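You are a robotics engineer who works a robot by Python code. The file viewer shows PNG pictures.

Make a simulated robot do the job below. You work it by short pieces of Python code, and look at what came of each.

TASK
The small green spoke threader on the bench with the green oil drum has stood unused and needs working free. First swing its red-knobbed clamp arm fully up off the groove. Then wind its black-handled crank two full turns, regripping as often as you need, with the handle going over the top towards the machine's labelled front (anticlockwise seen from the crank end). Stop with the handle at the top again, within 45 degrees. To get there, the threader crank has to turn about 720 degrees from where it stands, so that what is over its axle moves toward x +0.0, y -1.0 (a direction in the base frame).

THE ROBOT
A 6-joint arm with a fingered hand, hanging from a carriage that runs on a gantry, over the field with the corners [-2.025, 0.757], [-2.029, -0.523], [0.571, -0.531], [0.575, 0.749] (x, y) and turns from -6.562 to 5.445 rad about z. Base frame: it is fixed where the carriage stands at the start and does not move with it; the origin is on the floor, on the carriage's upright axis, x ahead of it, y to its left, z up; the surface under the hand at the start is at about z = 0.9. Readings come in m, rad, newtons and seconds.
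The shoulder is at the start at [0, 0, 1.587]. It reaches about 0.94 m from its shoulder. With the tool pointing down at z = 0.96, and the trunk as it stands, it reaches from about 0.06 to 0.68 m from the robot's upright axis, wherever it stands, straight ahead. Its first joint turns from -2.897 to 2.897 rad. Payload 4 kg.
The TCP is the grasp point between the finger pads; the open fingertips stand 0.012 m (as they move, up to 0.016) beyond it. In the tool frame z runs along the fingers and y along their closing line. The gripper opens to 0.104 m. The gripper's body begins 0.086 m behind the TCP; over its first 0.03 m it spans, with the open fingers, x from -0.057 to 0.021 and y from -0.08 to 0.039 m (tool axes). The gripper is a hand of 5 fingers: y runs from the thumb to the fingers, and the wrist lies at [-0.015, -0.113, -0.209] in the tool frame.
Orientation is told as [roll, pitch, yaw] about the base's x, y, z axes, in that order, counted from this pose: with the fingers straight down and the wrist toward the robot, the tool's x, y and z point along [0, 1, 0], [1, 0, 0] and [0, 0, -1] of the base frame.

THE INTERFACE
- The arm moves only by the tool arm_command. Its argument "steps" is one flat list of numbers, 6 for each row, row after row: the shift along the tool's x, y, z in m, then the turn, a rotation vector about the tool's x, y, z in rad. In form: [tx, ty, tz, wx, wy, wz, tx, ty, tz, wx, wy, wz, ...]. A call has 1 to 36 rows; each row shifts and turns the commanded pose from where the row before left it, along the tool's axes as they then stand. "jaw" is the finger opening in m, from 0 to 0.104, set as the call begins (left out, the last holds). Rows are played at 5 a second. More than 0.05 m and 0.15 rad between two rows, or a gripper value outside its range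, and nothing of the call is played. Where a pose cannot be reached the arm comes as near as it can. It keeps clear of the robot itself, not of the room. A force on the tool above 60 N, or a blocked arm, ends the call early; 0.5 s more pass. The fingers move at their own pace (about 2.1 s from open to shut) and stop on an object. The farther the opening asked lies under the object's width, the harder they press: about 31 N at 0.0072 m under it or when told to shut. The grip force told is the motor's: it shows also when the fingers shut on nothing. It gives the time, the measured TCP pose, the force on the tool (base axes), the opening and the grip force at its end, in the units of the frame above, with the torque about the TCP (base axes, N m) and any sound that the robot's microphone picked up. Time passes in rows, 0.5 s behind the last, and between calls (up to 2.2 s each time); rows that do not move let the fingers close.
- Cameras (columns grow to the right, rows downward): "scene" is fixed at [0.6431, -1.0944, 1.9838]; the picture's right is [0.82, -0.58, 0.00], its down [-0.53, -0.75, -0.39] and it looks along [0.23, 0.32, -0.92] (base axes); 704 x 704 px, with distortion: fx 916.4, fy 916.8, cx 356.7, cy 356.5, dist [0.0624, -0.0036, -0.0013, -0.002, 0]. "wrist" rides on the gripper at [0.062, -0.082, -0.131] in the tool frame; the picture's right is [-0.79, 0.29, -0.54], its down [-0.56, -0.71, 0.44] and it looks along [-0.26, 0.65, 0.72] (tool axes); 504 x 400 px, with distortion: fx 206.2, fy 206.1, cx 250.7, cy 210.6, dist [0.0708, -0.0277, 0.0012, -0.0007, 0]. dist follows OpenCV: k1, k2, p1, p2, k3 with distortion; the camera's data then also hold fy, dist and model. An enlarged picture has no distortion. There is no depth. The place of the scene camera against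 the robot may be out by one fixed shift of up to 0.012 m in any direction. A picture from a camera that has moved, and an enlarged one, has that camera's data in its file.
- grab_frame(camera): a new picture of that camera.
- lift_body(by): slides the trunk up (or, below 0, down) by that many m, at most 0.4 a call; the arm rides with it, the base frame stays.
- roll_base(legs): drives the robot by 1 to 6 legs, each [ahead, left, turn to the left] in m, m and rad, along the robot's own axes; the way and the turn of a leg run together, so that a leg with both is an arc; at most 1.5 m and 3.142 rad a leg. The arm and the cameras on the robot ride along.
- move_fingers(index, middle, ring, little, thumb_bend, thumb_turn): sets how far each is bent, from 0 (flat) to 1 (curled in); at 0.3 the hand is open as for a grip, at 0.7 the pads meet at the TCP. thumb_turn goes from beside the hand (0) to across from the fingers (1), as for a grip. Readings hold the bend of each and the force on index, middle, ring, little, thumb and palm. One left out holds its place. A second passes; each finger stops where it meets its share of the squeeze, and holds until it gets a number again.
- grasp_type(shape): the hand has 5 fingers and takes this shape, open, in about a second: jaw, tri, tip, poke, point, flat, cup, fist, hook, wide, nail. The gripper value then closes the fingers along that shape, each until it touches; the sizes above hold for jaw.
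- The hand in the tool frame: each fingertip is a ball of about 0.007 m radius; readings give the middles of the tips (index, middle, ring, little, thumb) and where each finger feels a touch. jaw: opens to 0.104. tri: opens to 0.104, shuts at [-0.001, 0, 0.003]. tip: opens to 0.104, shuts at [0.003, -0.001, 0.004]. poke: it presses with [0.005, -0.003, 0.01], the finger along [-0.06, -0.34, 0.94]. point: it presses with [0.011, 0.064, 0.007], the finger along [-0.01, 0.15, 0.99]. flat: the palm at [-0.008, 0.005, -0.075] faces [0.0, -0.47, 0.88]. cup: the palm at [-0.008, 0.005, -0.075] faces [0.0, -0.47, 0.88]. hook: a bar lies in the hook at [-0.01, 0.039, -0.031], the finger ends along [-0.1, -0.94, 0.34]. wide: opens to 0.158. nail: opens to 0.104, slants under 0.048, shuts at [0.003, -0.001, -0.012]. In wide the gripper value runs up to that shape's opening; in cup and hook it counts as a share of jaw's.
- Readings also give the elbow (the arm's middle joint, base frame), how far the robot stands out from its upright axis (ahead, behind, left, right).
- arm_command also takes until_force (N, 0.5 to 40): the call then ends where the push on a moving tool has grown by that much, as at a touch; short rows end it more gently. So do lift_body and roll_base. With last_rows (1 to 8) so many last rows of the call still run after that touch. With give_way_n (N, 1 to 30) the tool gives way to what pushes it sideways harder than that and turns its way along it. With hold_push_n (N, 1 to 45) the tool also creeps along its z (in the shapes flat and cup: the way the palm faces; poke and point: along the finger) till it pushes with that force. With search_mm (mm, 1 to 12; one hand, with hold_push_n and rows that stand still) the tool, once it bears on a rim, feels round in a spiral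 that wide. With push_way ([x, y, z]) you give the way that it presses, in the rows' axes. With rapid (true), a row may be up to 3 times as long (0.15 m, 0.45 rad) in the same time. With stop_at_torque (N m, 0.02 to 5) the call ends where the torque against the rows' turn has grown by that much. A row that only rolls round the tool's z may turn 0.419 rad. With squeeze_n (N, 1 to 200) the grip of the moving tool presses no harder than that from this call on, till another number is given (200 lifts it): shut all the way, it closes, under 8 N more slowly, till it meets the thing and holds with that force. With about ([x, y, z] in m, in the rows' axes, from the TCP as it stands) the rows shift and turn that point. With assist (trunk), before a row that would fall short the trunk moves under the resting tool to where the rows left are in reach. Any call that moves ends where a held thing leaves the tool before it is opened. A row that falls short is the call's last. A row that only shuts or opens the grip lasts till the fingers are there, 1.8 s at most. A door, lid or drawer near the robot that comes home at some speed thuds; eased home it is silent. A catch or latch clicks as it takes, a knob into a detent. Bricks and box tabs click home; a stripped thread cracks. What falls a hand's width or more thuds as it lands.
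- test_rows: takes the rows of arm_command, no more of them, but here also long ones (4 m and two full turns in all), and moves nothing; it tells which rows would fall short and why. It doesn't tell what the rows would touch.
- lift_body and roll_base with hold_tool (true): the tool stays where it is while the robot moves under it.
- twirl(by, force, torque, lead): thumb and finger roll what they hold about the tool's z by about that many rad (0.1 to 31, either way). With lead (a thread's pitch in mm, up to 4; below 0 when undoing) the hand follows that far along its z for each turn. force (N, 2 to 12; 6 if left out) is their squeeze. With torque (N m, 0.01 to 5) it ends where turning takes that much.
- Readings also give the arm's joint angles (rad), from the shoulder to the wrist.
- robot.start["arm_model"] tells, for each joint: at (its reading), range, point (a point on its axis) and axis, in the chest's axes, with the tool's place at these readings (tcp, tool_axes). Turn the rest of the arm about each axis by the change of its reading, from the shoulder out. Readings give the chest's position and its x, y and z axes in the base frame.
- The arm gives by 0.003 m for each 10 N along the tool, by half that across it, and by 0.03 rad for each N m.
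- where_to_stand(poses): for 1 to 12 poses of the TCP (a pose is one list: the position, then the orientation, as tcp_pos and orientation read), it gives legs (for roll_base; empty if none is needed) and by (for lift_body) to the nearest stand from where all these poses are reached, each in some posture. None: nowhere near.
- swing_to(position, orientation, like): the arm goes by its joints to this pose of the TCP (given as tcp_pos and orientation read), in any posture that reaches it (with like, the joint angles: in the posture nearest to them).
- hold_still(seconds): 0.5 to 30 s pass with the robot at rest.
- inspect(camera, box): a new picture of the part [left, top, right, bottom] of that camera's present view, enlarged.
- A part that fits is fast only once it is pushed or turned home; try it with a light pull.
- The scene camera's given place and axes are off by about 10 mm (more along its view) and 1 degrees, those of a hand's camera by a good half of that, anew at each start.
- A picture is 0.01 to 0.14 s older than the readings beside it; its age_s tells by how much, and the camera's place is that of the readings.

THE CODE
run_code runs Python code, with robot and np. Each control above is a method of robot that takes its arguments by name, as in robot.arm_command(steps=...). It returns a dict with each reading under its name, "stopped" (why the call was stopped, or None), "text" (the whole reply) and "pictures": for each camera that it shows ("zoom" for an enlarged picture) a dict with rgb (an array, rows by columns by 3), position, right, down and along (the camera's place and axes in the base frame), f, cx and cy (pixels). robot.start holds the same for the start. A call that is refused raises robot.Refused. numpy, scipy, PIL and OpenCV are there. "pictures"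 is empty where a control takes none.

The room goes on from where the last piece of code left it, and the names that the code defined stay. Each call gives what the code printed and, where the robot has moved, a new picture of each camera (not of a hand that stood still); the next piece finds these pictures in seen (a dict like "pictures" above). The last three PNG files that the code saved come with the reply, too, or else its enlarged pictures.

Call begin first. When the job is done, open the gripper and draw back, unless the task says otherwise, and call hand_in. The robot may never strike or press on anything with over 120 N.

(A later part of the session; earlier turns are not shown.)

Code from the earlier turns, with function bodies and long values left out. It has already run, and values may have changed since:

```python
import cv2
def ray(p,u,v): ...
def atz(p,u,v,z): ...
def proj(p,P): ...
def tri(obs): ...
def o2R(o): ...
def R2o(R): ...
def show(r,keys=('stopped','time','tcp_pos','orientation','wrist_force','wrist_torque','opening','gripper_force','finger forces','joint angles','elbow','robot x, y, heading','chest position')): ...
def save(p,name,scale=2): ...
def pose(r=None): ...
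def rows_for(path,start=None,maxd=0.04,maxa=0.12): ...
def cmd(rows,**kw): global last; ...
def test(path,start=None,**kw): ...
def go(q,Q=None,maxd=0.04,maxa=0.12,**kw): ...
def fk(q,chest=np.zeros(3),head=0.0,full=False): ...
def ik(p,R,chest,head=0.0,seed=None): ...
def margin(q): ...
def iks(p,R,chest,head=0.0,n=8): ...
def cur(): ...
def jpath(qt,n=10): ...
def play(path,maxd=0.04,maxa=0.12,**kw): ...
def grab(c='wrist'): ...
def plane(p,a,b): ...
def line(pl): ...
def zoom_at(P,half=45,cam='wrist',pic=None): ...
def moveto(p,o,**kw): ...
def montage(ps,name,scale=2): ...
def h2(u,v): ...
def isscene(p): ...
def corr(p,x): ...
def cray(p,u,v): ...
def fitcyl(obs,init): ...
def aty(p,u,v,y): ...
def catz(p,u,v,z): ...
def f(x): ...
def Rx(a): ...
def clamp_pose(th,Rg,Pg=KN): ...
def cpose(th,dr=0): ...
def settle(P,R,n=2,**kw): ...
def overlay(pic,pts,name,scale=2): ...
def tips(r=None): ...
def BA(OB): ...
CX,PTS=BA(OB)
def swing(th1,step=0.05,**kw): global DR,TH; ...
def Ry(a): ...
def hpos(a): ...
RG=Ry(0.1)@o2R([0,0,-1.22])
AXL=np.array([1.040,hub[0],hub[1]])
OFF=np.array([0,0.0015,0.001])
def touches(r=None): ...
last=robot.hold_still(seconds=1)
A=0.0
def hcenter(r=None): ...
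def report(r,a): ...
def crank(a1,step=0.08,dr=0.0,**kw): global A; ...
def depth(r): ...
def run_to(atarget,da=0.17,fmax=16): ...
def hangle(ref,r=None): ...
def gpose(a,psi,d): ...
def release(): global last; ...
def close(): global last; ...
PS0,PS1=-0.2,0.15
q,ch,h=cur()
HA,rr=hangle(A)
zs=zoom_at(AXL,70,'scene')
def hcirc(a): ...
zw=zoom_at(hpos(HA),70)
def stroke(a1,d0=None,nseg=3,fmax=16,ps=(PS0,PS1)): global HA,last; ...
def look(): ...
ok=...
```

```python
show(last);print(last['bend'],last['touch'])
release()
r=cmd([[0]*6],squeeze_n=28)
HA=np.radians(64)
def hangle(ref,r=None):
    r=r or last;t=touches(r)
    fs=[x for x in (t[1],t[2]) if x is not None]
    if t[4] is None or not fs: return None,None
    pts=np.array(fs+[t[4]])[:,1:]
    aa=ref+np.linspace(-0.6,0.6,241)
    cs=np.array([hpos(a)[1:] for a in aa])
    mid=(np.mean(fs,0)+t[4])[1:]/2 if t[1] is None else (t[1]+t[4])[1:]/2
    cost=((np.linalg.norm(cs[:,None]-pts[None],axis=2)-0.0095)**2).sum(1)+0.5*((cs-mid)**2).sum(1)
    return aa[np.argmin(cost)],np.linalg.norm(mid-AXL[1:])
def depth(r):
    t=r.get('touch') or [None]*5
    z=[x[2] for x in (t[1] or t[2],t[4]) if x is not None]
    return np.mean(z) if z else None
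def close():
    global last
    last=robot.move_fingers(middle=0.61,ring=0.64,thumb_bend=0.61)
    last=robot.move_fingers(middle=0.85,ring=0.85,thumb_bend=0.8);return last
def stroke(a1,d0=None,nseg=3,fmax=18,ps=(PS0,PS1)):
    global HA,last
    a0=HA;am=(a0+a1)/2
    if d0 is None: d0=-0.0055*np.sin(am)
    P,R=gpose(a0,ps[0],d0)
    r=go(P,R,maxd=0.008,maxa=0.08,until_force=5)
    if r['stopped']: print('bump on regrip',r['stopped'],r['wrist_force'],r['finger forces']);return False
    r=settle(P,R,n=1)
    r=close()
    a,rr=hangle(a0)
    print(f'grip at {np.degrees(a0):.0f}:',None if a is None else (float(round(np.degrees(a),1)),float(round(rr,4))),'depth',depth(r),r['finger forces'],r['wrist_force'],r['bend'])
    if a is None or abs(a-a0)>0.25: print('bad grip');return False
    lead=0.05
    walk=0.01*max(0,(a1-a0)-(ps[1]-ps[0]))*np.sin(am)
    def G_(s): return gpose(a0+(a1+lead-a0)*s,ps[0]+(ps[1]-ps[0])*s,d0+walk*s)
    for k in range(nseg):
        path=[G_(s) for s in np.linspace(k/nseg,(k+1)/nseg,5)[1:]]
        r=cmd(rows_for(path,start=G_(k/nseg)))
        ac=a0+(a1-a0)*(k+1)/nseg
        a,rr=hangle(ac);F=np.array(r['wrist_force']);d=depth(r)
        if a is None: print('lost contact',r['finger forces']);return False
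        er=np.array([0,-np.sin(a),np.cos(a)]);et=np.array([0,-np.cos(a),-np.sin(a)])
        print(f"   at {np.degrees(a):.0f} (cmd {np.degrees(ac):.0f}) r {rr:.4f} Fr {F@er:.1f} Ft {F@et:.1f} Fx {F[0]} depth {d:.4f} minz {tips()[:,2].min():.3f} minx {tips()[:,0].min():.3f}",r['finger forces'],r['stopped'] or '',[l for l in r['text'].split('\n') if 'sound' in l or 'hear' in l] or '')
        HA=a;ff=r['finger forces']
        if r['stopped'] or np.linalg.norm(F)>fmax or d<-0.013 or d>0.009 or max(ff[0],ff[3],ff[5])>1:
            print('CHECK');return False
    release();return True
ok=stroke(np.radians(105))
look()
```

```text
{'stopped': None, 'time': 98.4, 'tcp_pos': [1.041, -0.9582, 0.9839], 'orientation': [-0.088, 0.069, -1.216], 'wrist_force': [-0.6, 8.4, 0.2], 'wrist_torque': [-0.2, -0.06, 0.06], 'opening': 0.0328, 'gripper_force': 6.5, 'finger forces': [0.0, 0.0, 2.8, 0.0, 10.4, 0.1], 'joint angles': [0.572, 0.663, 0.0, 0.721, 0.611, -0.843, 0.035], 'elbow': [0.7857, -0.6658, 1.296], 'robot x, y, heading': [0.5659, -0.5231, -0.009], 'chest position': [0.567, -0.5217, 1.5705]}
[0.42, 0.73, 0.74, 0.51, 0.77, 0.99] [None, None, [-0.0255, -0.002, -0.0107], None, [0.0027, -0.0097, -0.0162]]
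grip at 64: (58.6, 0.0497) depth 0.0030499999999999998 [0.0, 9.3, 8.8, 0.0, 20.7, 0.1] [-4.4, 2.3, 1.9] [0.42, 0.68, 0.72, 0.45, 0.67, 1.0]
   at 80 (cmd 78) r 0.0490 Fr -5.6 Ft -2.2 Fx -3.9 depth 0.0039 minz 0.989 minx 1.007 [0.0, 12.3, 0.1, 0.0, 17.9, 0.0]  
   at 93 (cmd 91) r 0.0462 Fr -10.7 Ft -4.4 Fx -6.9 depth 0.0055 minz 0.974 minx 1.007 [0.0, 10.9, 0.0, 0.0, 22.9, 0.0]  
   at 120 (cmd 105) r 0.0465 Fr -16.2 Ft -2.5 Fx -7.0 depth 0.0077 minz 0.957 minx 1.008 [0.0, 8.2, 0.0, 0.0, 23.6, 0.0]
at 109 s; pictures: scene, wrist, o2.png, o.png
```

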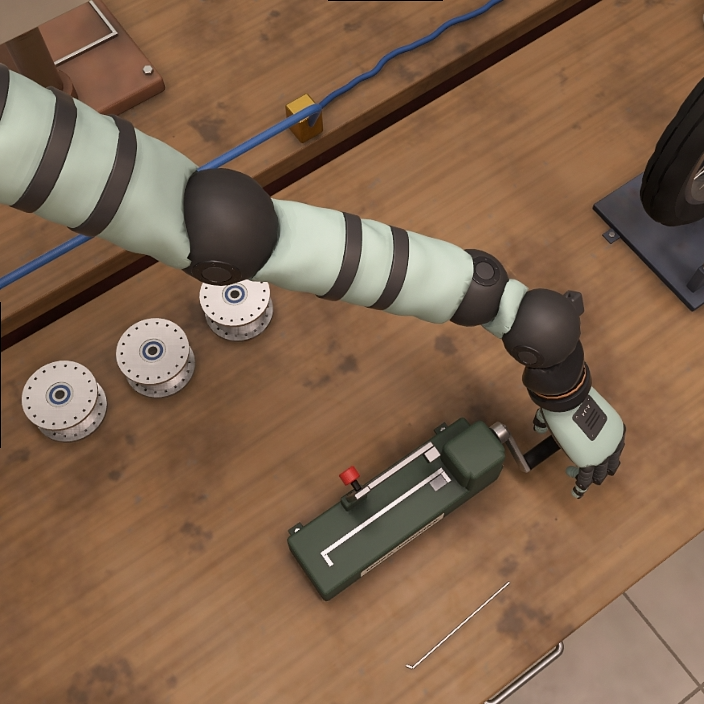

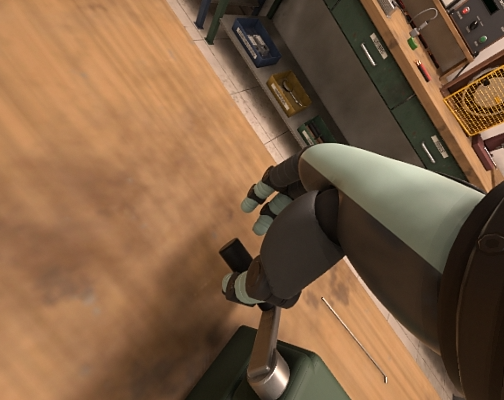

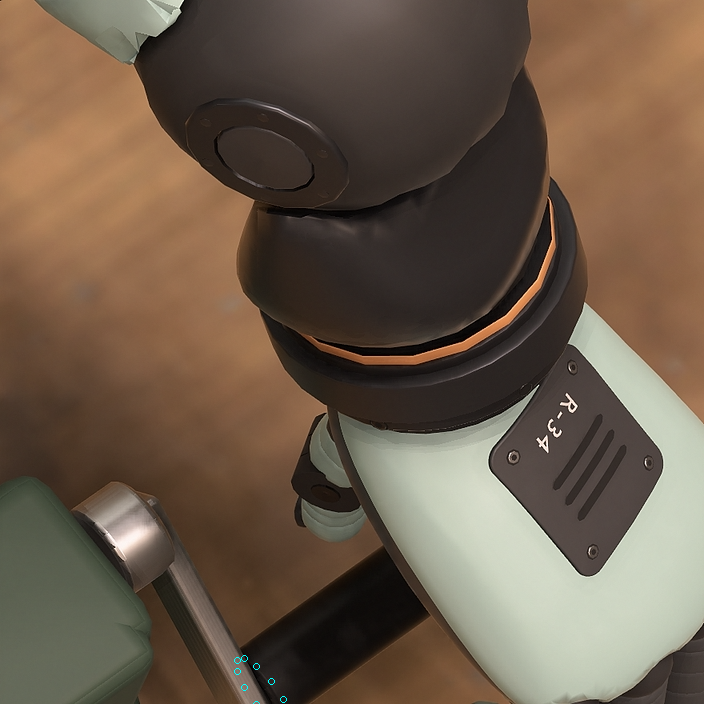

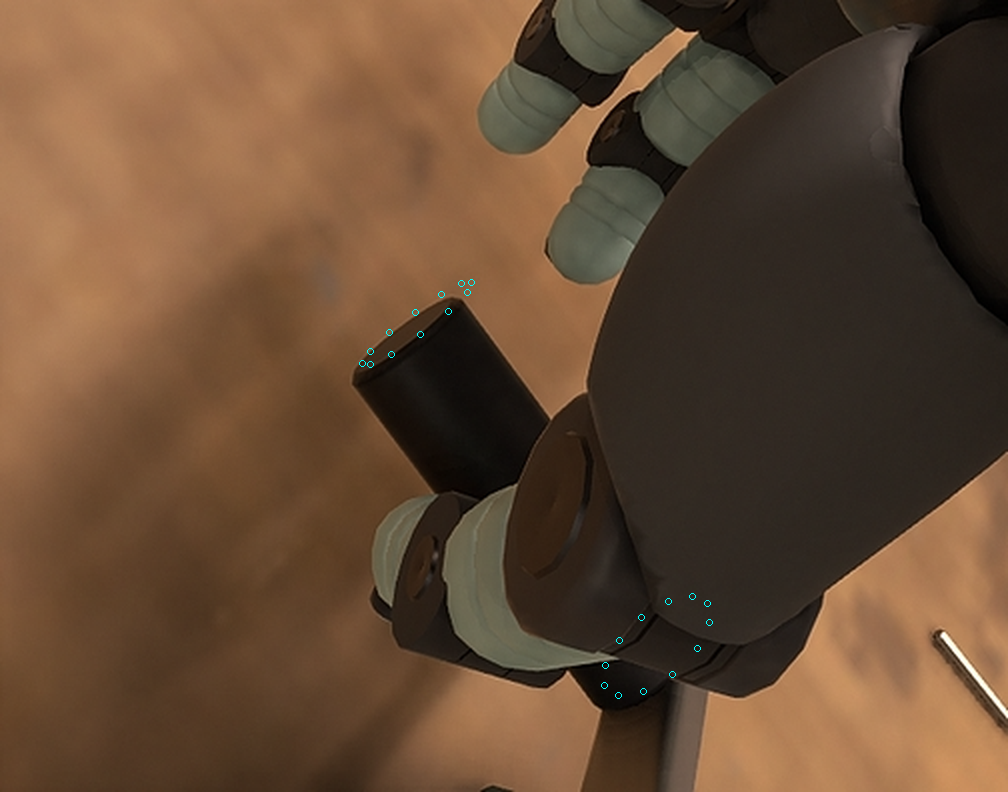

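```python
def stroke(a1,d0=None,fmax=20,ps=(PS0,PS1),da=0.2):
    global HA,last
    a0=HA;am=(a0+a1)/2
    if d0 is None: d0=-0.0035*np.sin(am) if np.sin(am)>0 else -0.005*np.sin(am)+0.001
    P,R=gpose(a0,ps[0],d0)
    r=go(P,R,maxd=0.008,maxa=0.08,until_force=5)
    if r['stopped']: print('bump on regrip',r['stopped'],r['wrist_force'],r['finger forces']);return False
    r=settle(P,R,n=1)
    r=close()
    a,rr=hangle(a0)
    print(f'grip at {np.degrees(a0):.0f}:',None if a is None else (float(round(np.degrees(a),1)),float(round(rr,4))),'depth',depth(r),r['finger forces'],r['wrist_force'],r['bend'])
    if a is None or abs(a-a0)>0.25: print('bad grip');return False
    HA=(a+a0)/2;psi=ps[0];k=0;rate=(ps[1]-ps[0])/max(a1-a0,0.5)
    while HA<a1-0.04 and k<7:
        k+=1
        D=min(da,a1-HA+0.02);dps=min(rate*D,ps[1]-psi);psi+=dps
        er=np.array([0,-np.sin(HA),np.cos(HA)]);F=np.array(r['wrist_force'])
        rel=er*np.clip(0.00022*(F@er),-0.002,0.002)+np.array([np.clip(0.0001*F[0],-0.0007,0.0007),0,0])*(F[0]>0)
        p,R=pose();c0=hpos(HA)
        path=[(hpos(HA+D*s)+Rx(dps*s)@(p-c0)+rel*s,Rx(dps*s)@R) for s in (1/3,2/3,1)]
        r=cmd(rows_for(path))
        ac=HA+D
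        a,rr=hangle(ac);F=np.array(r['wrist_force']);d=depth(r)
        if a is None: print('lost contact',r['finger forces']);return False
        er=np.array([0,-np.sin(a),np.cos(a)]);et=np.array([0,-np.cos(a),-np.sin(a)])
        print(f"   at {np.degrees(a):.0f} (cmd {np.degrees(ac):.0f}) r {rr:.4f} Fr {F@er:.1f} Ft {F@et:.1f} Fx {F[0]} depth {d:.4f} minz {tips()[:,2].min():.3f} minx {tips()[:,0].min():.3f}",r['finger forces'],r['stopped'] or '',[l for l in r['text'].split('\n') if 'sound' in l or 'hear' in l] or '')
        HA=a;ff=r['finger forces']
        if r['stopped'] or np.linalg.norm(F)>fmax or max(ff[0],ff[3],ff[5])>1:
            print('CHECK');return False
        if d<-0.010 or d>0.0068 or tips()[:,2].min()<0.914: print('   early regrip');break
    release();return True
HA=np.radians(122)
ok=stroke(np.radians(165),ps=(-0.25,0.05))
look()
```

```text
grip at 122: (122.0, 0.0488) depth 0.00035 [0.1, 9.5, 10.7, 0.1, 19.4, 0.0] [-1.6, 0.0, 0.5] [0.42, 0.68, 0.72, 0.45, 0.67, 1.0]
   at 127 (cmd 133) r 0.0488 Fr 0.9 Ft -1.8 Fx -4.0 depth 0.0006 minz 0.947 minx 1.008 [0.1, 10.1, 12.9, 0.0, 19.5, 0.0]  
   at 137 (cmd 139) r 0.0495 Fr 2.7 Ft -3.1 Fx -3.3 depth -0.0013 minz 0.939 minx 1.009 [0.0, 10.5, 13.9, 0.1, 18.5, 0.0]  
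   at 150 (cmd 149) r 0.0500 Fr 1.2 Ft -3.7 Fx -3.1 depth -0.0008 minz 0.931 minx 1.008 [0.1, 9.4, 14.3, 0.0, 18.2, 0.0]  
   at 161 (cmd 161) r 0.0511 Fr 1.4 Ft -3.9 Fx -2.3 depth -0.0021 minz 0.923 minx 1.007 [0.1, 10.3, 14.0, 0.1, 18.2, 0.1]  
   at 164 (cmd 166) r 0.0516 Fr 1.5 Ft -3.5 Fx -2.0 depth -0.0026 minz 0.921 minx 1.008 [0.0, 9.0, 13.8, 0.0, 17.7, 0.0]
at 120 s; pictures: scene, wrist, o2.png, o.png
```

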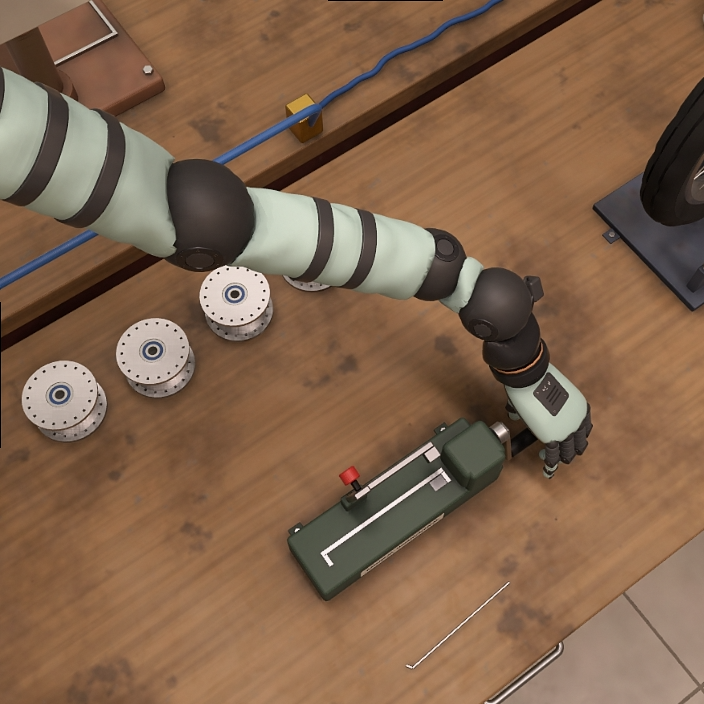

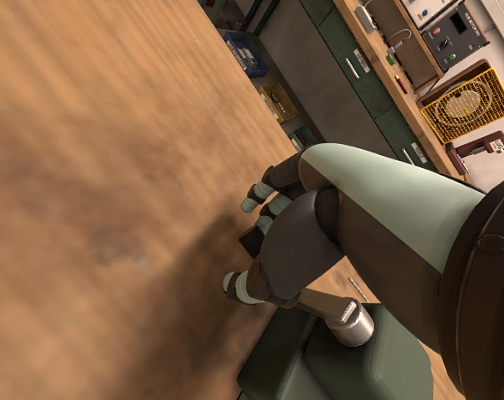

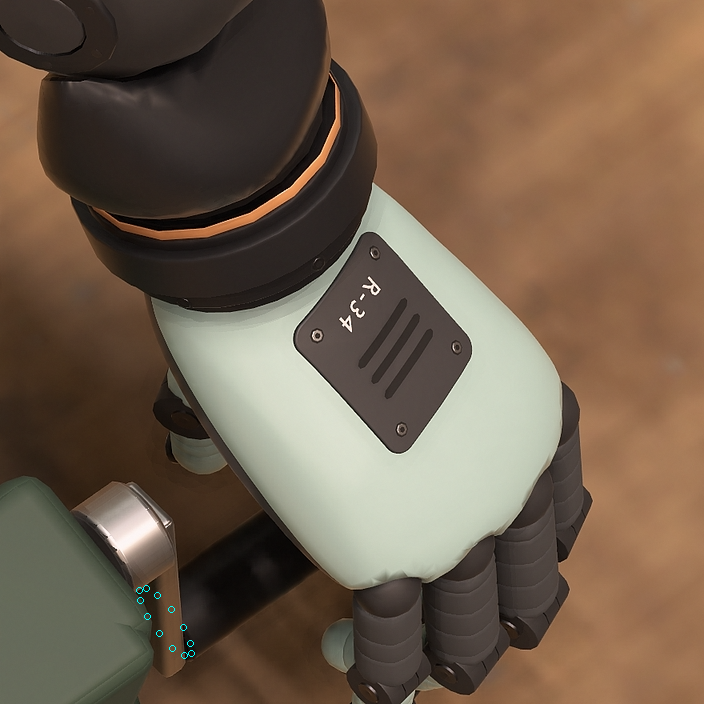

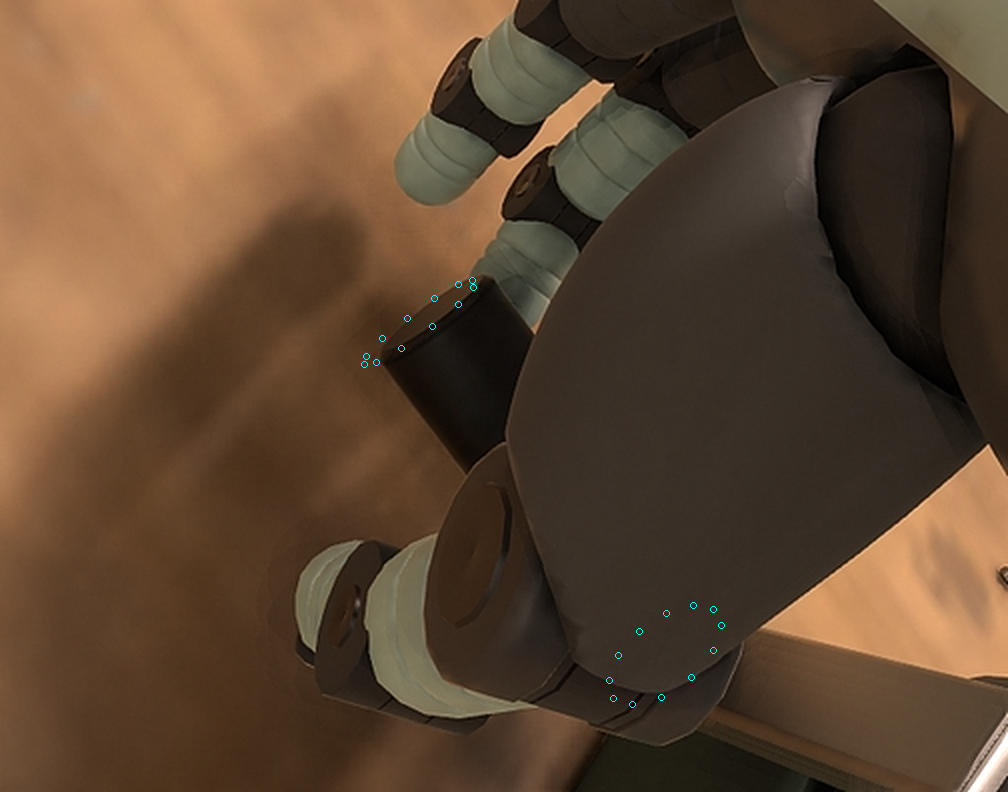

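```python
ok=stroke(np.radians(212),ps=(-0.25,0.1))
if ok: ok=stroke(np.radians(260),ps=(-0.25,0.15))
look()
```

```text
grip at 164: (161.8, 0.0507) depth -0.00115 [0.0, 10.3, 12.0, 0.1, 19.4, 0.0] [2.0, -3.1, -0.1] [0.42, 0.68, 0.71, 0.45, 0.69, 1.0]
   at 175 (cmd 175) r 0.0500 Fr 0.4 Ft -5.1 Fx 1.0 depth -0.0024 minz 0.925 minx 1.010 [0.1, 11.0, 12.7, 0.0, 18.9, 0.1]  
   at 186 (cmd 186) r 0.0529 Fr 2.5 Ft -3.2 Fx 1.4 depth -0.0020 minz 0.923 minx 1.011 [0.0, 10.9, 12.4, 0.0, 17.9, 0.0]  
   at 198 (cmd 198) r 0.0535 Fr 4.2 Ft -2.4 Fx -0.6 depth -0.0027 minz 0.921 minx 1.010 [0.0, 9.6, 12.4, 0.0, 17.9, 0.0]  
   at 211 (cmd 209) r 0.0547 Fr 8.7 Ft -1.5 Fx 1.6 depth -0.0040 minz 0.921 minx 1.010 [0.0, 9.4, 11.3, 0.1, 16.9, 0.1]  
grip at 211: (221.3, 0.0552) depth -0.014700000000000001 [0.0, 7.3, 6.1, 0.0, 21.2, 0.0] [-1.5, 9.3, -13.6] [0.42, 0.75, 0.73, 0.45, 0.8, 1.0]
   at 232 (cmd 228) r 0.0538 Fr 14.0 Ft 0.0 Fx -2.1 depth -0.0179 minz 0.926 minx 1.004 [0.0, 5.8, 5.4, 0.0, 21.0, 0.0]  
   early regrip
at 136 s; pictures: scene, wrist, o2.png, o.png
```

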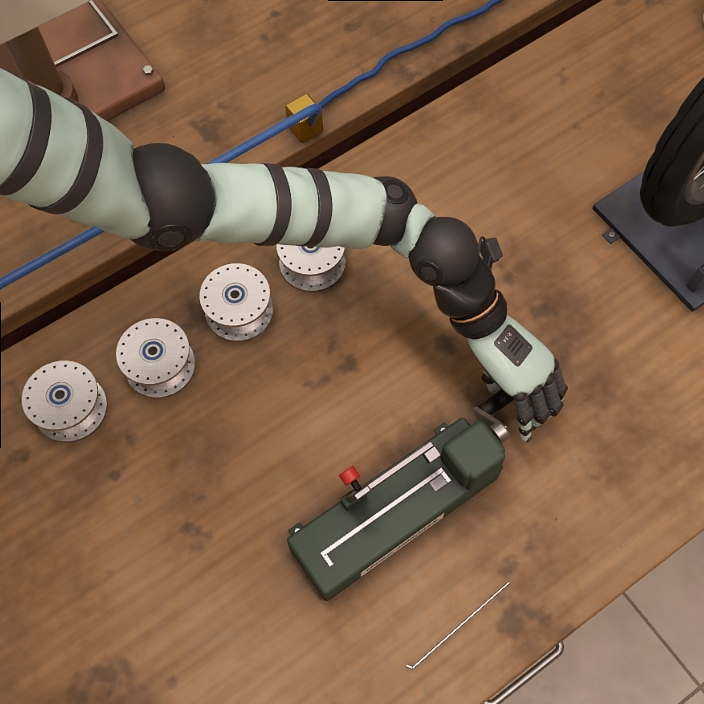

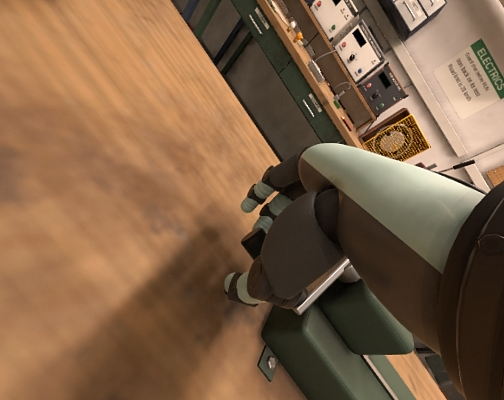

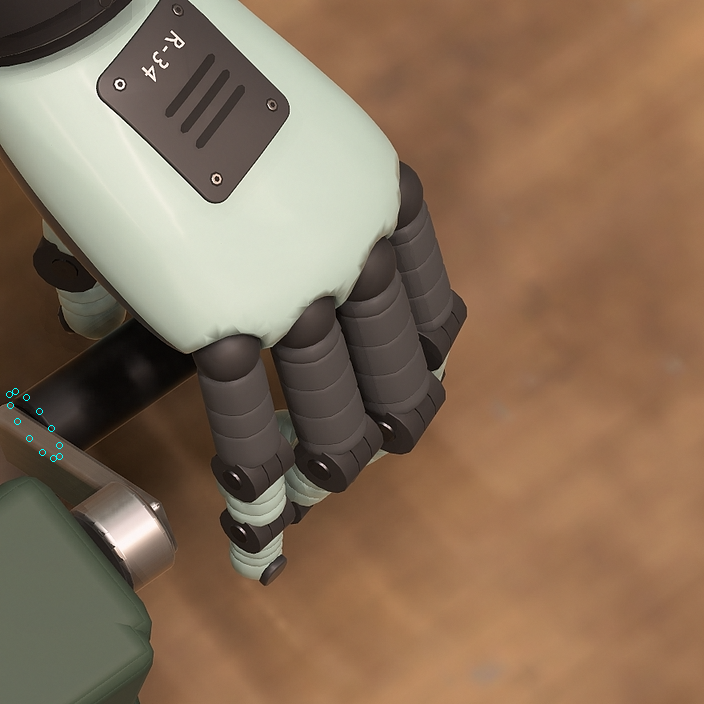

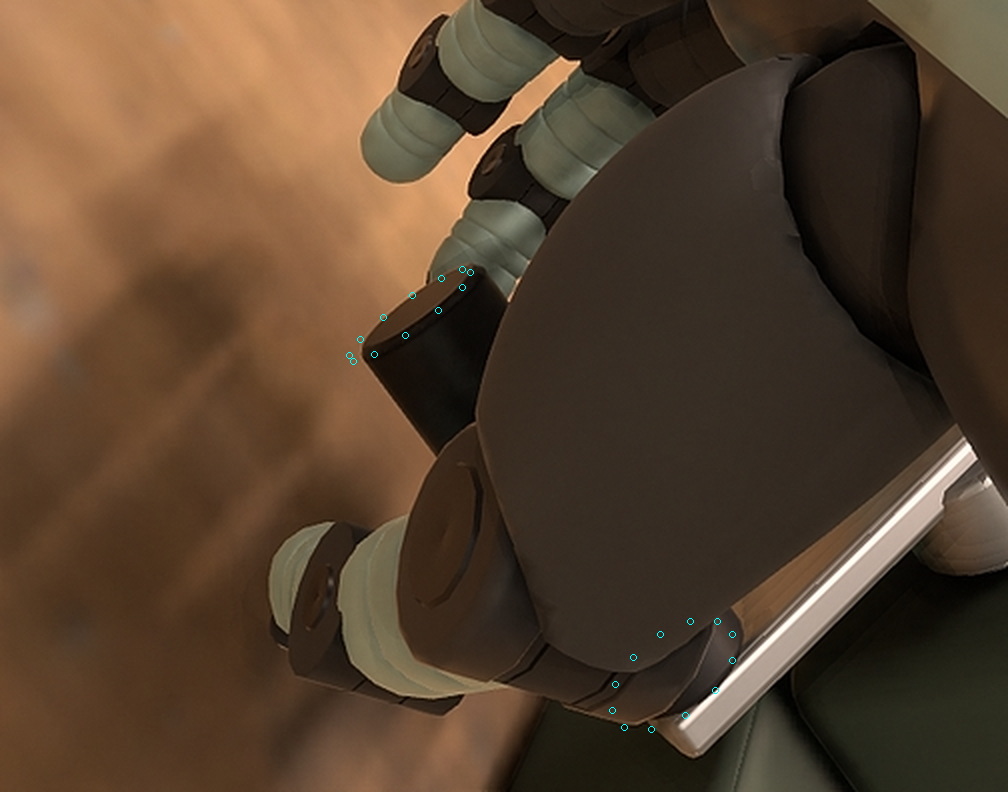

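```python
def auto(target,step=np.radians(48),maxn=6):
    n=0
    while HA<target-0.07 and n<maxn:
        n+=1
        rem=target-HA;k=int(np.ceil(rem/step-0.15));a1=HA+rem/max(k,1)
        am=(HA+a1)/2;s=np.sin(am)
        d0=-0.0035*s if s>0 else 0.0
        if np.cos(am)<-0.5: ps=(-0.25,0.08)
        else: ps=(-0.22,0.15)
        if not stroke(a1,d0=d0,ps=ps): return False
    return True
ok=auto(2*np.pi,maxn=4);print(ok,np.degrees(HA))
look()
```

```text
grip at 232: (231.0, 0.0508) depth 0.00155 [0.0, 9.4, 9.5, 0.0, 19.5, 0.0] [-1.9, 2.0, 0.3] [0.42, 0.67, 0.71, 0.45, 0.67, 1.0]
   at 240 (cmd 243) r 0.0497 Fr 1.8 Ft -7.1 Fx 0.0 depth 0.0019 minz 0.955 minx 1.009 [0.0, 10.2, 10.3, 0.0, 19.3, 0.1]  
   at 252 (cmd 252) r 0.0510 Fr 1.2 Ft -7.5 Fx -1.5 depth 0.0027 minz 0.962 minx 1.008 [0.0, 10.6, 10.9, 0.0, 19.6, 0.1]  
   at 265 (cmd 263) r 0.0518 Fr -0.3 Ft -7.5 Fx -1.5 depth 0.0016 minz 0.969 minx 1.009 [0.0, 11.3, 10.8, 0.1, 19.6, 0.0]  
   at 272 (cmd 276) r 0.0519 Fr 0.4 Ft -6.6 Fx -3.1 depth 0.0030 minz 0.974 minx 1.007 [0.0, 10.5, 10.6, 0.1, 19.8, 0.0]  
grip at 272: (273.6, 0.0503) depth -0.0006 [0.1, 9.7, 10.5, 0.1, 20.0, 0.1] [-0.8, -0.5, 0.2] [0.42, 0.68, 0.71, 0.45, 0.68, 1.0]
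   at 288 (cmd 285) r 0.0508 Fr -2.8 Ft -3.6 Fx -1.5 depth -0.0024 minz 0.990 minx 1.010 [0.0, 8.9, 12.2, 0.0, 18.9, 0.0]  
   at 297 (cmd 299) r 0.0516 Fr -5.1 Ft -4.8 Fx -1.8 depth -0.0027 minz 0.996 minx 1.009 [0.0, 10.1, 12.9, 0.1, 19.0, 0.0]  
   at 328 (cmd 308) r 0.0494 Fr -12.2 Ft -3.1 Fx -1.3 depth -0.0120 minz 1.001 minx 1.008 [0.1, 4.6, 9.2, 0.0, 8.1, 0.0]  
   early regrip
grip at 328: (331.5, 0.0502) depth -0.00010000000000000005 [0.0, 10.0, 11.3, 0.0, 19.6, 0.0] [0.8, -2.8, 0.3] [0.42, 0.65, 0.7, 0.45, 0.68, 1.0]
   at 340 (cmd 341) r 0.0502 Fr -0.6 Ft -2.8 Fx 0.9 depth -0.0001 minz 1.025 minx 1.008 [0.1, 9.2, 10.1, 0.0, 20.9, 0.0]  
   at 350 (cmd 351) r 0.0490 Fr -5.5 Ft -5.8 Fx -1.0 depth 0.0003 minz 1.022 minx 1.007 [0.1, 8.9, 9.8, 0.1, 20.3, 0.1]  
   at 360 (cmd 361) r 0.0482 Fr -8.1 Ft -5.4 Fx 0.2 depth 0.0002 minz 1.018 minx 1.008 [0.1, 8.4, 9.6, 0.1, 19.5, 0.0]  
True 360.2864788975654
at 161 s; pictures: scene, wrist, o2.png, o.png
```

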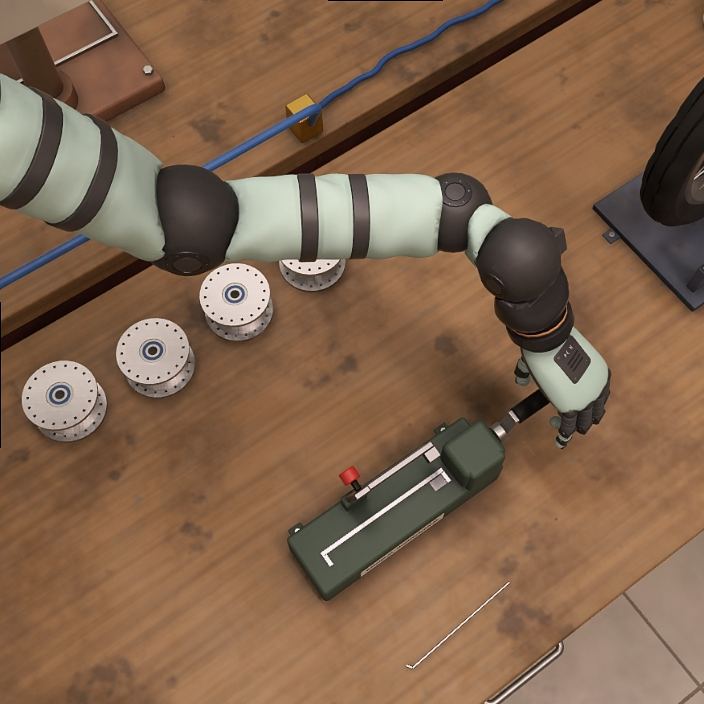

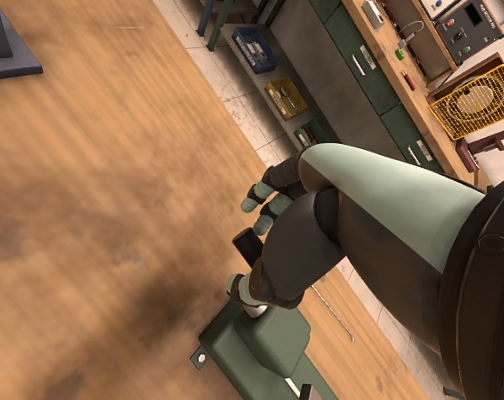

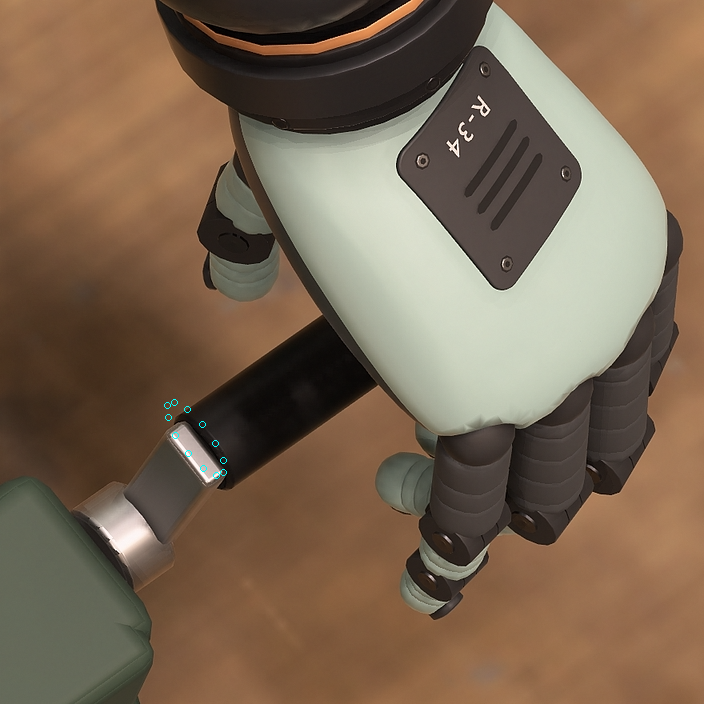

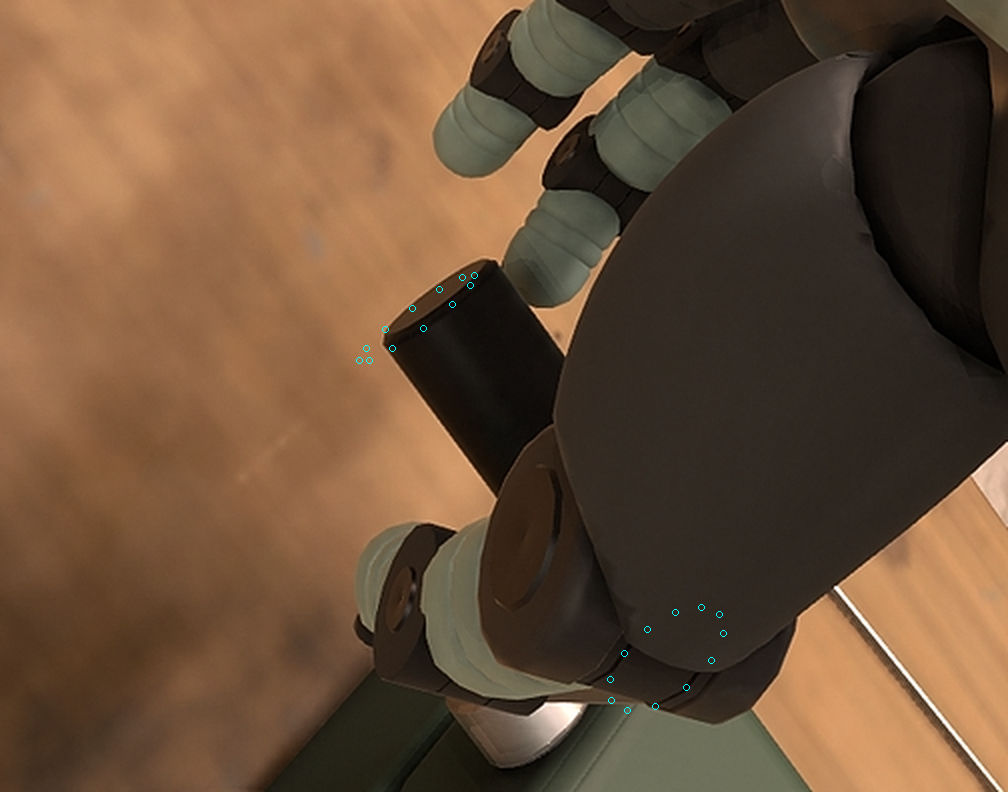

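```python
HA=np.radians(363.5)
ok=auto(np.radians(530),step=np.radians(43),maxn=5);print(ok,np.degrees(HA))
look()
```

```text
grip at 364: (362.9, 0.0505) depth 0.0015 [0.0, 9.8, 9.2, 0.0, 20.0, 0.0] [-1.5, 0.0, -0.1] [0.42, 0.67, 0.71, 0.45, 0.67, 1.0]
   at 370 (cmd 375) r 0.0505 Fr -1.1 Ft -6.3 Fx -1.5 depth 0.0006 minz 1.028 minx 1.008 [0.0, 7.9, 8.6, 0.1, 21.3, 0.0]  
   at 381 (cmd 382) r 0.0483 Fr -1.8 Ft -6.6 Fx 1.7 depth 0.0009 minz 1.021 minx 1.007 [0.0, 7.6, 8.3, 0.1, 20.6, 0.0]  
   at 390 (cmd 393) r 0.0491 Fr -4.7 Ft -7.9 Fx 0.5 depth -0.0009 minz 1.013 minx 1.007 [0.0, 7.3, 8.5, 0.0, 21.1, 0.1]  
   at 400 (cmd 402) r 0.0482 Fr -6.8 Ft -8.2 Fx -0.5 depth -0.0013 minz 1.004 minx 1.009 [0.0, 6.6, 8.2, 0.1, 21.7, 0.0]  
   at 403 (cmd 406) r 0.0468 Fr -7.2 Ft -7.1 Fx -0.8 depth -0.0019 minz 1.000 minx 1.010 [0.1, 6.3, 8.7, 0.0, 21.2, 0.1]  
grip at 403: (404.0, 0.0523) depth 0.00405 [0.0, 9.3, 9.9, 0.1, 20.8, 0.1] [-2.8, 0.9, 1.5] [0.42, 0.65, 0.71, 0.45, 0.67, 1.0]
   at 421 (cmd 415) r 0.0527 Fr -3.4 Ft -2.7 Fx -4.9 depth 0.0075 minz 1.013 minx 1.006 [0.0, 12.7, 0.0, 0.0, 16.1, 0.0]  
   early regrip
grip at 421: (426.3, 0.0512) depth 0.0072499999999999995 [0.0, 11.7, 0.0, 0.0, 19.0, 0.0] [-4.7, 8.2, -1.5] [0.42, 0.62, 0.81, 0.45, 0.67, 1.0]
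lost contact [0.0, 0.0, 0.0, 0.0, 0.1, 0.0]
False 423.602888892969
at 181 s; pictures: scene, wrist, o2.png, o.png
```

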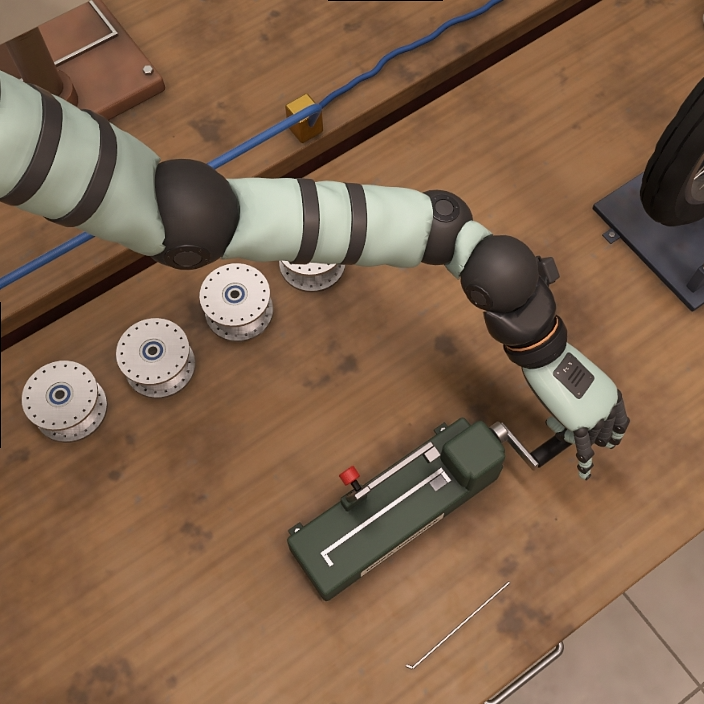

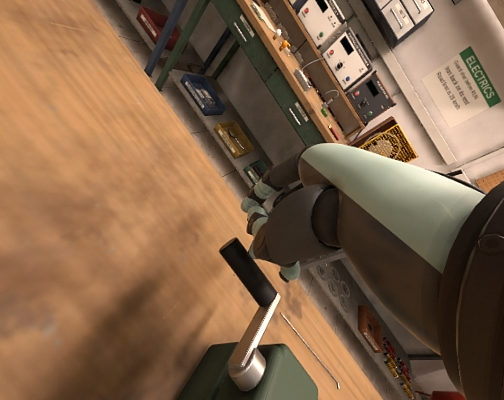

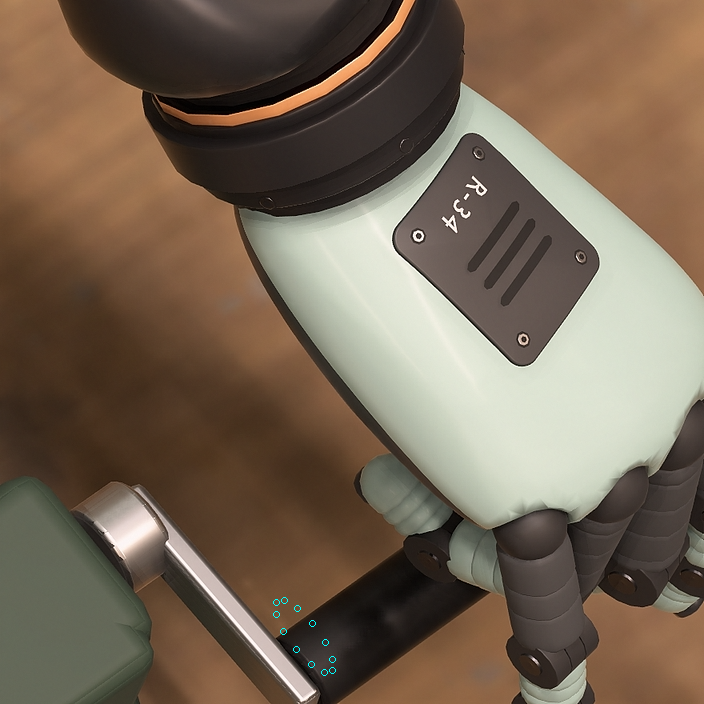

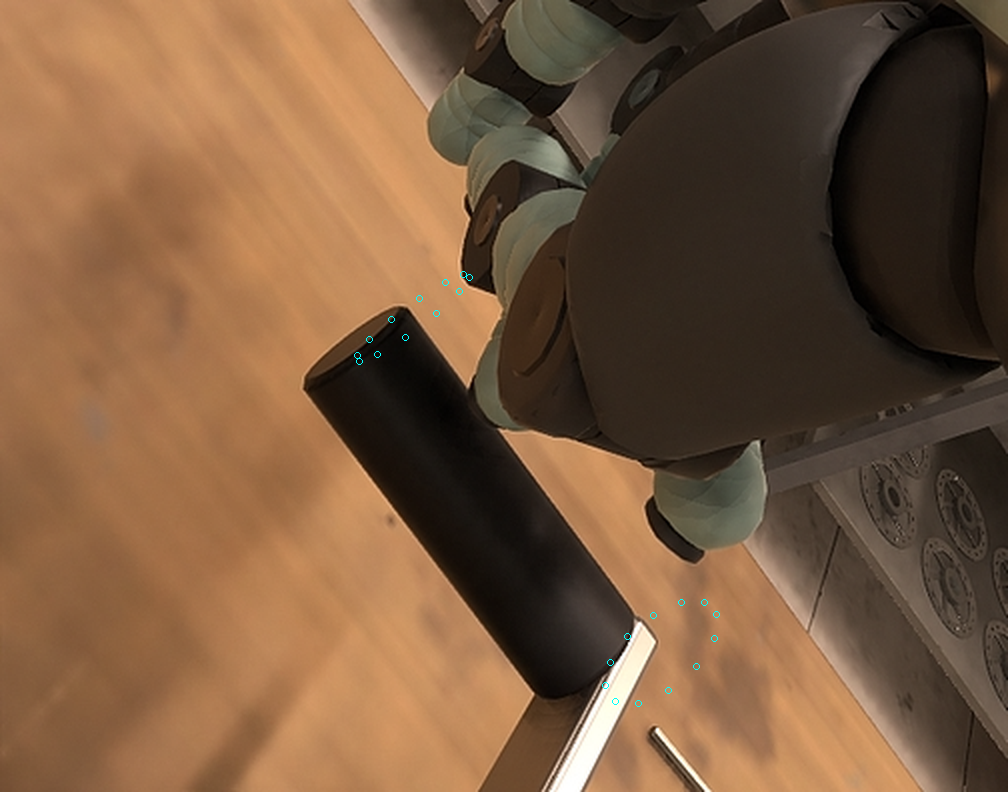

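```python
release();show(last)
zw=zoom_at(hpos(HA),70);zs=zoom_at(hpos(np.radians(80)),70,'scene')
def vis_angle(pic,ref,span=0.7):
    g=pic['rgb'].astype(float).mean(2);pc=corr(pic,CX);best=[]
    for a in ref+np.linspace(-span,span,81):
        c_=hpos(a);pts=[[x,c_[1]+0.0097*np.cos(t),c_[2]+0.0097*np.sin(t)] for x in(0.992,1.0506) for t in np.arange(12)*np.pi/6]
        m=np.zeros(g.shape,np.uint8);cv2.fillConvexPoly(m,cv2.convexHull(proj(pc,np.array(pts)).round().astype(np.int32)),1)
        best.append(((g[m>0]<28).sum()/max(1,m.sum()),a))
    return max(best)
sc,a=vis_angle(zw,np.radians(440));print(sc,np.degrees(a))
sc,a2=vis_angle(zs,np.radians(440));print(sc,np.degrees(a2))
overlay(zw,hcirc(a)+[np.array(c_)+[0.0606,0,0] for c_ in hcirc(a)],'o.png');overlay(zs,hcirc(a),'o2.png',1)
```

```text
{'stopped': None, 'time': 182.7, 'tcp_pos': [1.0418, -0.9585, 1.0058], 'orientation': [-0.15, -0.114, -1.219], 'wrist_force': [-1.1, 0.5, 0.3], 'wrist_torque': [-0.01, -0.02, 0.03], 'opening': 0.0587, 'gripper_force': 0.0, 'finger forces': [0.1, 0.0, 0.1, 0.1, 0.1, 0.0], 'joint angles': [0.485, 0.593, 0.0, 0.838, 0.801, -0.707, -0.072], 'elbow': [0.778, -0.6371, 1.2817], 'robot x, y, heading': [0.5659, -0.5232, -0.01], 'chest position': [0.5667, -0.5231, 1.5697]}
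0.4852186089933095 445.01338070739473
0.6139621952333121 473.0883126688051
at 183 s; pictures: scene, wrist, o.png, o2.png
```

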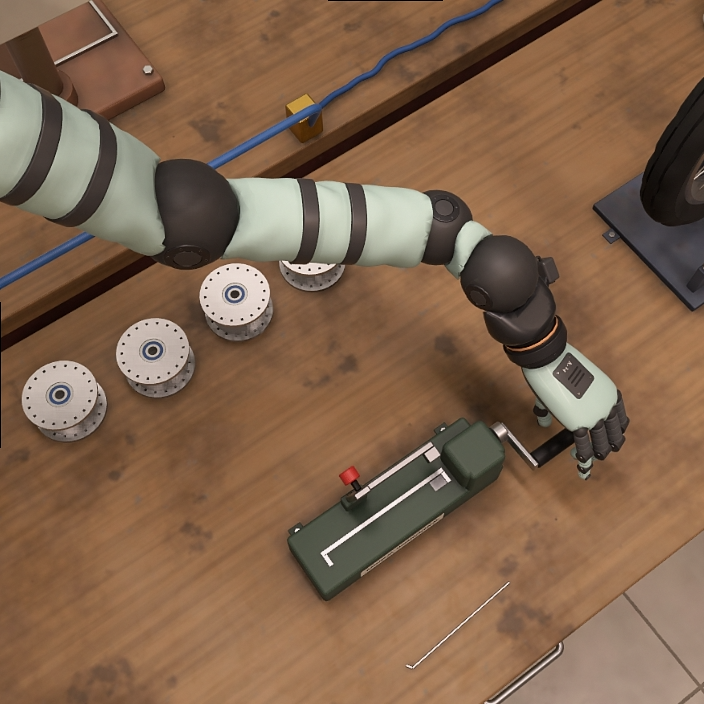

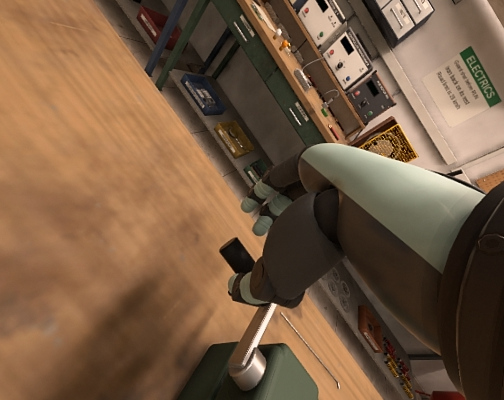

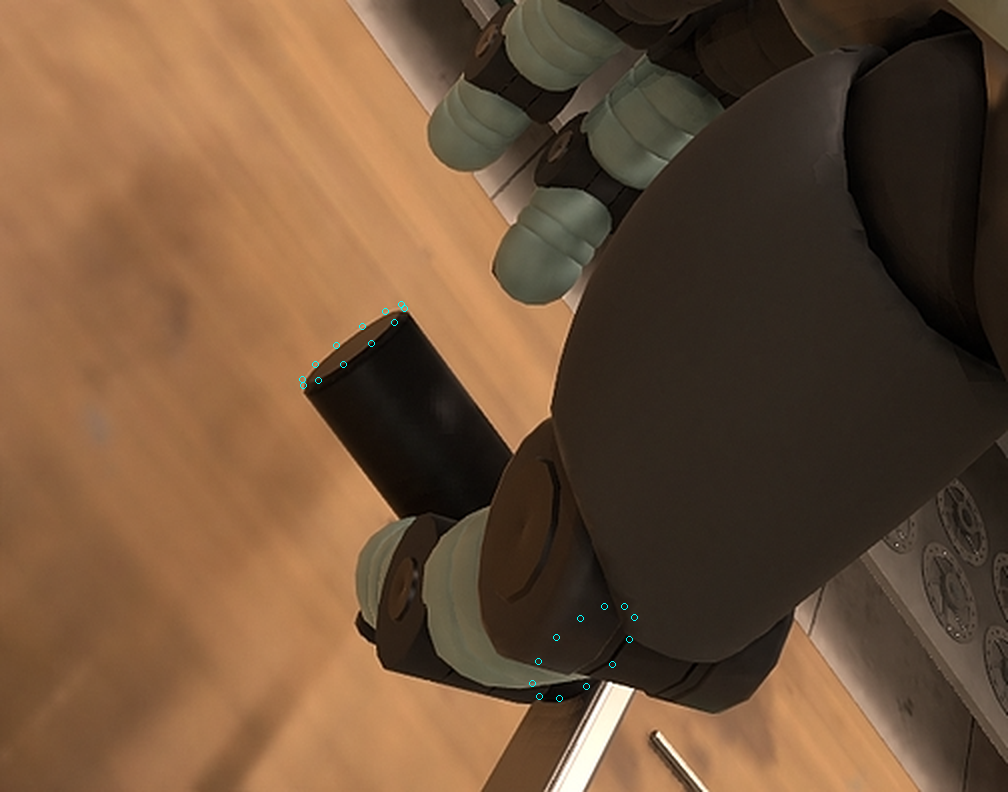

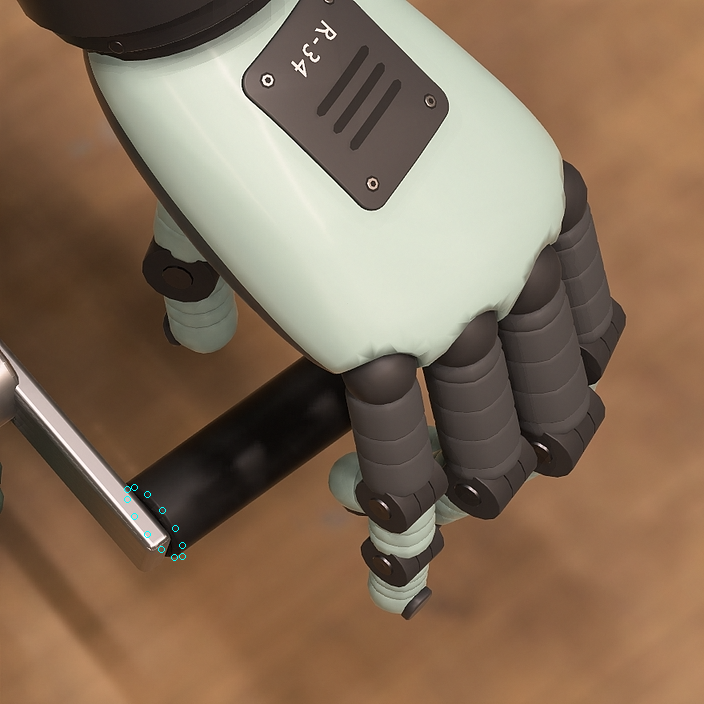

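```python
HA=np.radians(445)
def auto(target,step=np.radians(45),maxn=6):
    n=0
    while HA<target-0.07 and n<maxn:
        n+=1
        rem=target-HA;k=int(np.ceil(rem/step-0.15));a1=HA+rem/max(k,1)
        am=(HA+a1)/2;s=np.sin(am)
        d0=-0.001*s if s>0 else -0.0005
        if np.cos(am)<-0.5: ps=(-0.25,0.06)
        else: ps=(-0.22,0.12)
        if not stroke(a1,d0=d0,ps=ps): return False
    return True
ok=auto(np.radians(570),maxn=4);print(ok,np.degrees(HA))
look()
```

```text
grip at 445: (441.0, 0.049) depth -0.0014 [0.0, 9.0, 9.1, 0.0, 10.7, 0.1] [1.5, -6.6, -0.4] [0.42, 0.71, 0.73, 0.45, 0.66, 1.0]
   at 450 (cmd 454) r 0.0488 Fr 7.1 Ft -1.6 Fx 0.5 depth -0.0028 minz 0.974 minx 1.007 [0.0, 8.5, 10.2, 0.0, 11.3, 0.1]  
   at 463 (cmd 461) r 0.0481 Fr 5.7 Ft -3.2 Fx 0.6 depth -0.0047 minz 0.962 minx 1.009 [0.1, 7.3, 10.3, 0.0, 11.0, 0.0]  
   at 473 (cmd 475) r 0.0476 Fr 5.5 Ft -1.4 Fx 1.2 depth -0.0056 minz 0.950 minx 1.010 [0.0, 6.8, 10.3, 0.0, 11.5, 0.1]  
   at 483 (cmd 484) r 0.0489 Fr 5.3 Ft -2.8 Fx 0.8 depth -0.0057 minz 0.939 minx 1.009 [0.0, 6.2, 10.6, 0.0, 11.3, 0.0]  
   at 488 (cmd 488) r 0.0483 Fr 3.5 Ft -2.5 Fx 1.0 depth -0.0074 minz 0.934 minx 1.008 [0.0, 7.0, 9.1, 0.0, 11.5, 0.1]  
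grip at 488: (487.2, 0.0497) depth -0.00255 [0.0, 9.1, 10.4, 0.1, 19.3, 0.0] [-1.0, -2.0, -1.0] [0.42, 0.68, 0.7, 0.45, 0.68, 1.0]
   at 470 (cmd 499) r 0.0543 Fr 6.7 Ft -3.1 Fx -1.7 depth -0.0151 minz 0.943 minx 1.007 [0.0, 7.1, 6.1, 0.0, 9.2, 0.0]  
   early regrip
grip at 470: (468.2, 0.0501) depth -0.00045000000000000004 [0.0, 9.6, 12.1, 0.1, 20.0, 0.1] [-1.6, -0.3, -0.6] [0.42, 0.68, 0.71, 0.45, 0.67, 1.0]
   at 449 (cmd 481) r 0.0508 Fr -2.7 Ft 1.5 Fx -1.3 depth -0.0166 minz 0.955 minx 1.007 [0.1, 0.0, 3.5, 0.0, 6.5, 0.1]  
   early regrip
grip at 449: (443.1, 0.05) depth -0.002 [0.1, 8.7, 9.3, 0.0, 10.7, 0.0] [0.3, -6.6, 0.1] [0.42, 0.71, 0.73, 0.45, 0.67, 1.0]
   at 452 (cmd 458) r 0.0485 Fr 7.3 Ft -3.3 Fx -0.5 depth -0.0036 minz 0.971 minx 1.011 [0.0, 8.6, 10.7, 0.1, 11.1, 0.1]  
   at 463 (cmd 463) r 0.0479 Fr 4.3 Ft -3.0 Fx 0.6 depth -0.0054 minz 0.961 minx 1.010 [0.1, 7.3, 9.6, 0.0, 11.8, 0.1]  
   at 475 (cmd 475) r 0.0483 Fr 1.0 Ft -1.5 Fx 0.5 depth -0.0060 minz 0.947 minx 1.010 [0.1, 6.2, 9.2, 0.0, 12.1, 0.1]  
   at 485 (cmd 487) r 0.0483 Fr 2.1 Ft -1.6 Fx 1.4 depth -0.0070 minz 0.936 minx 1.011 [0.0, 6.1, 9.6, 0.1, 11.3, 0.1]  
   at 492 (cmd 491) r 0.0482 Fr 3.6 Ft -2.9 Fx 0.1 depth -0.0079 minz 0.930 minx 1.011 [0.0, 6.0, 9.4, 0.1, 10.5, 0.0]  
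True 492.00359746848716
at 216 s; pictures: scene, wrist, o2.png, o.png
```

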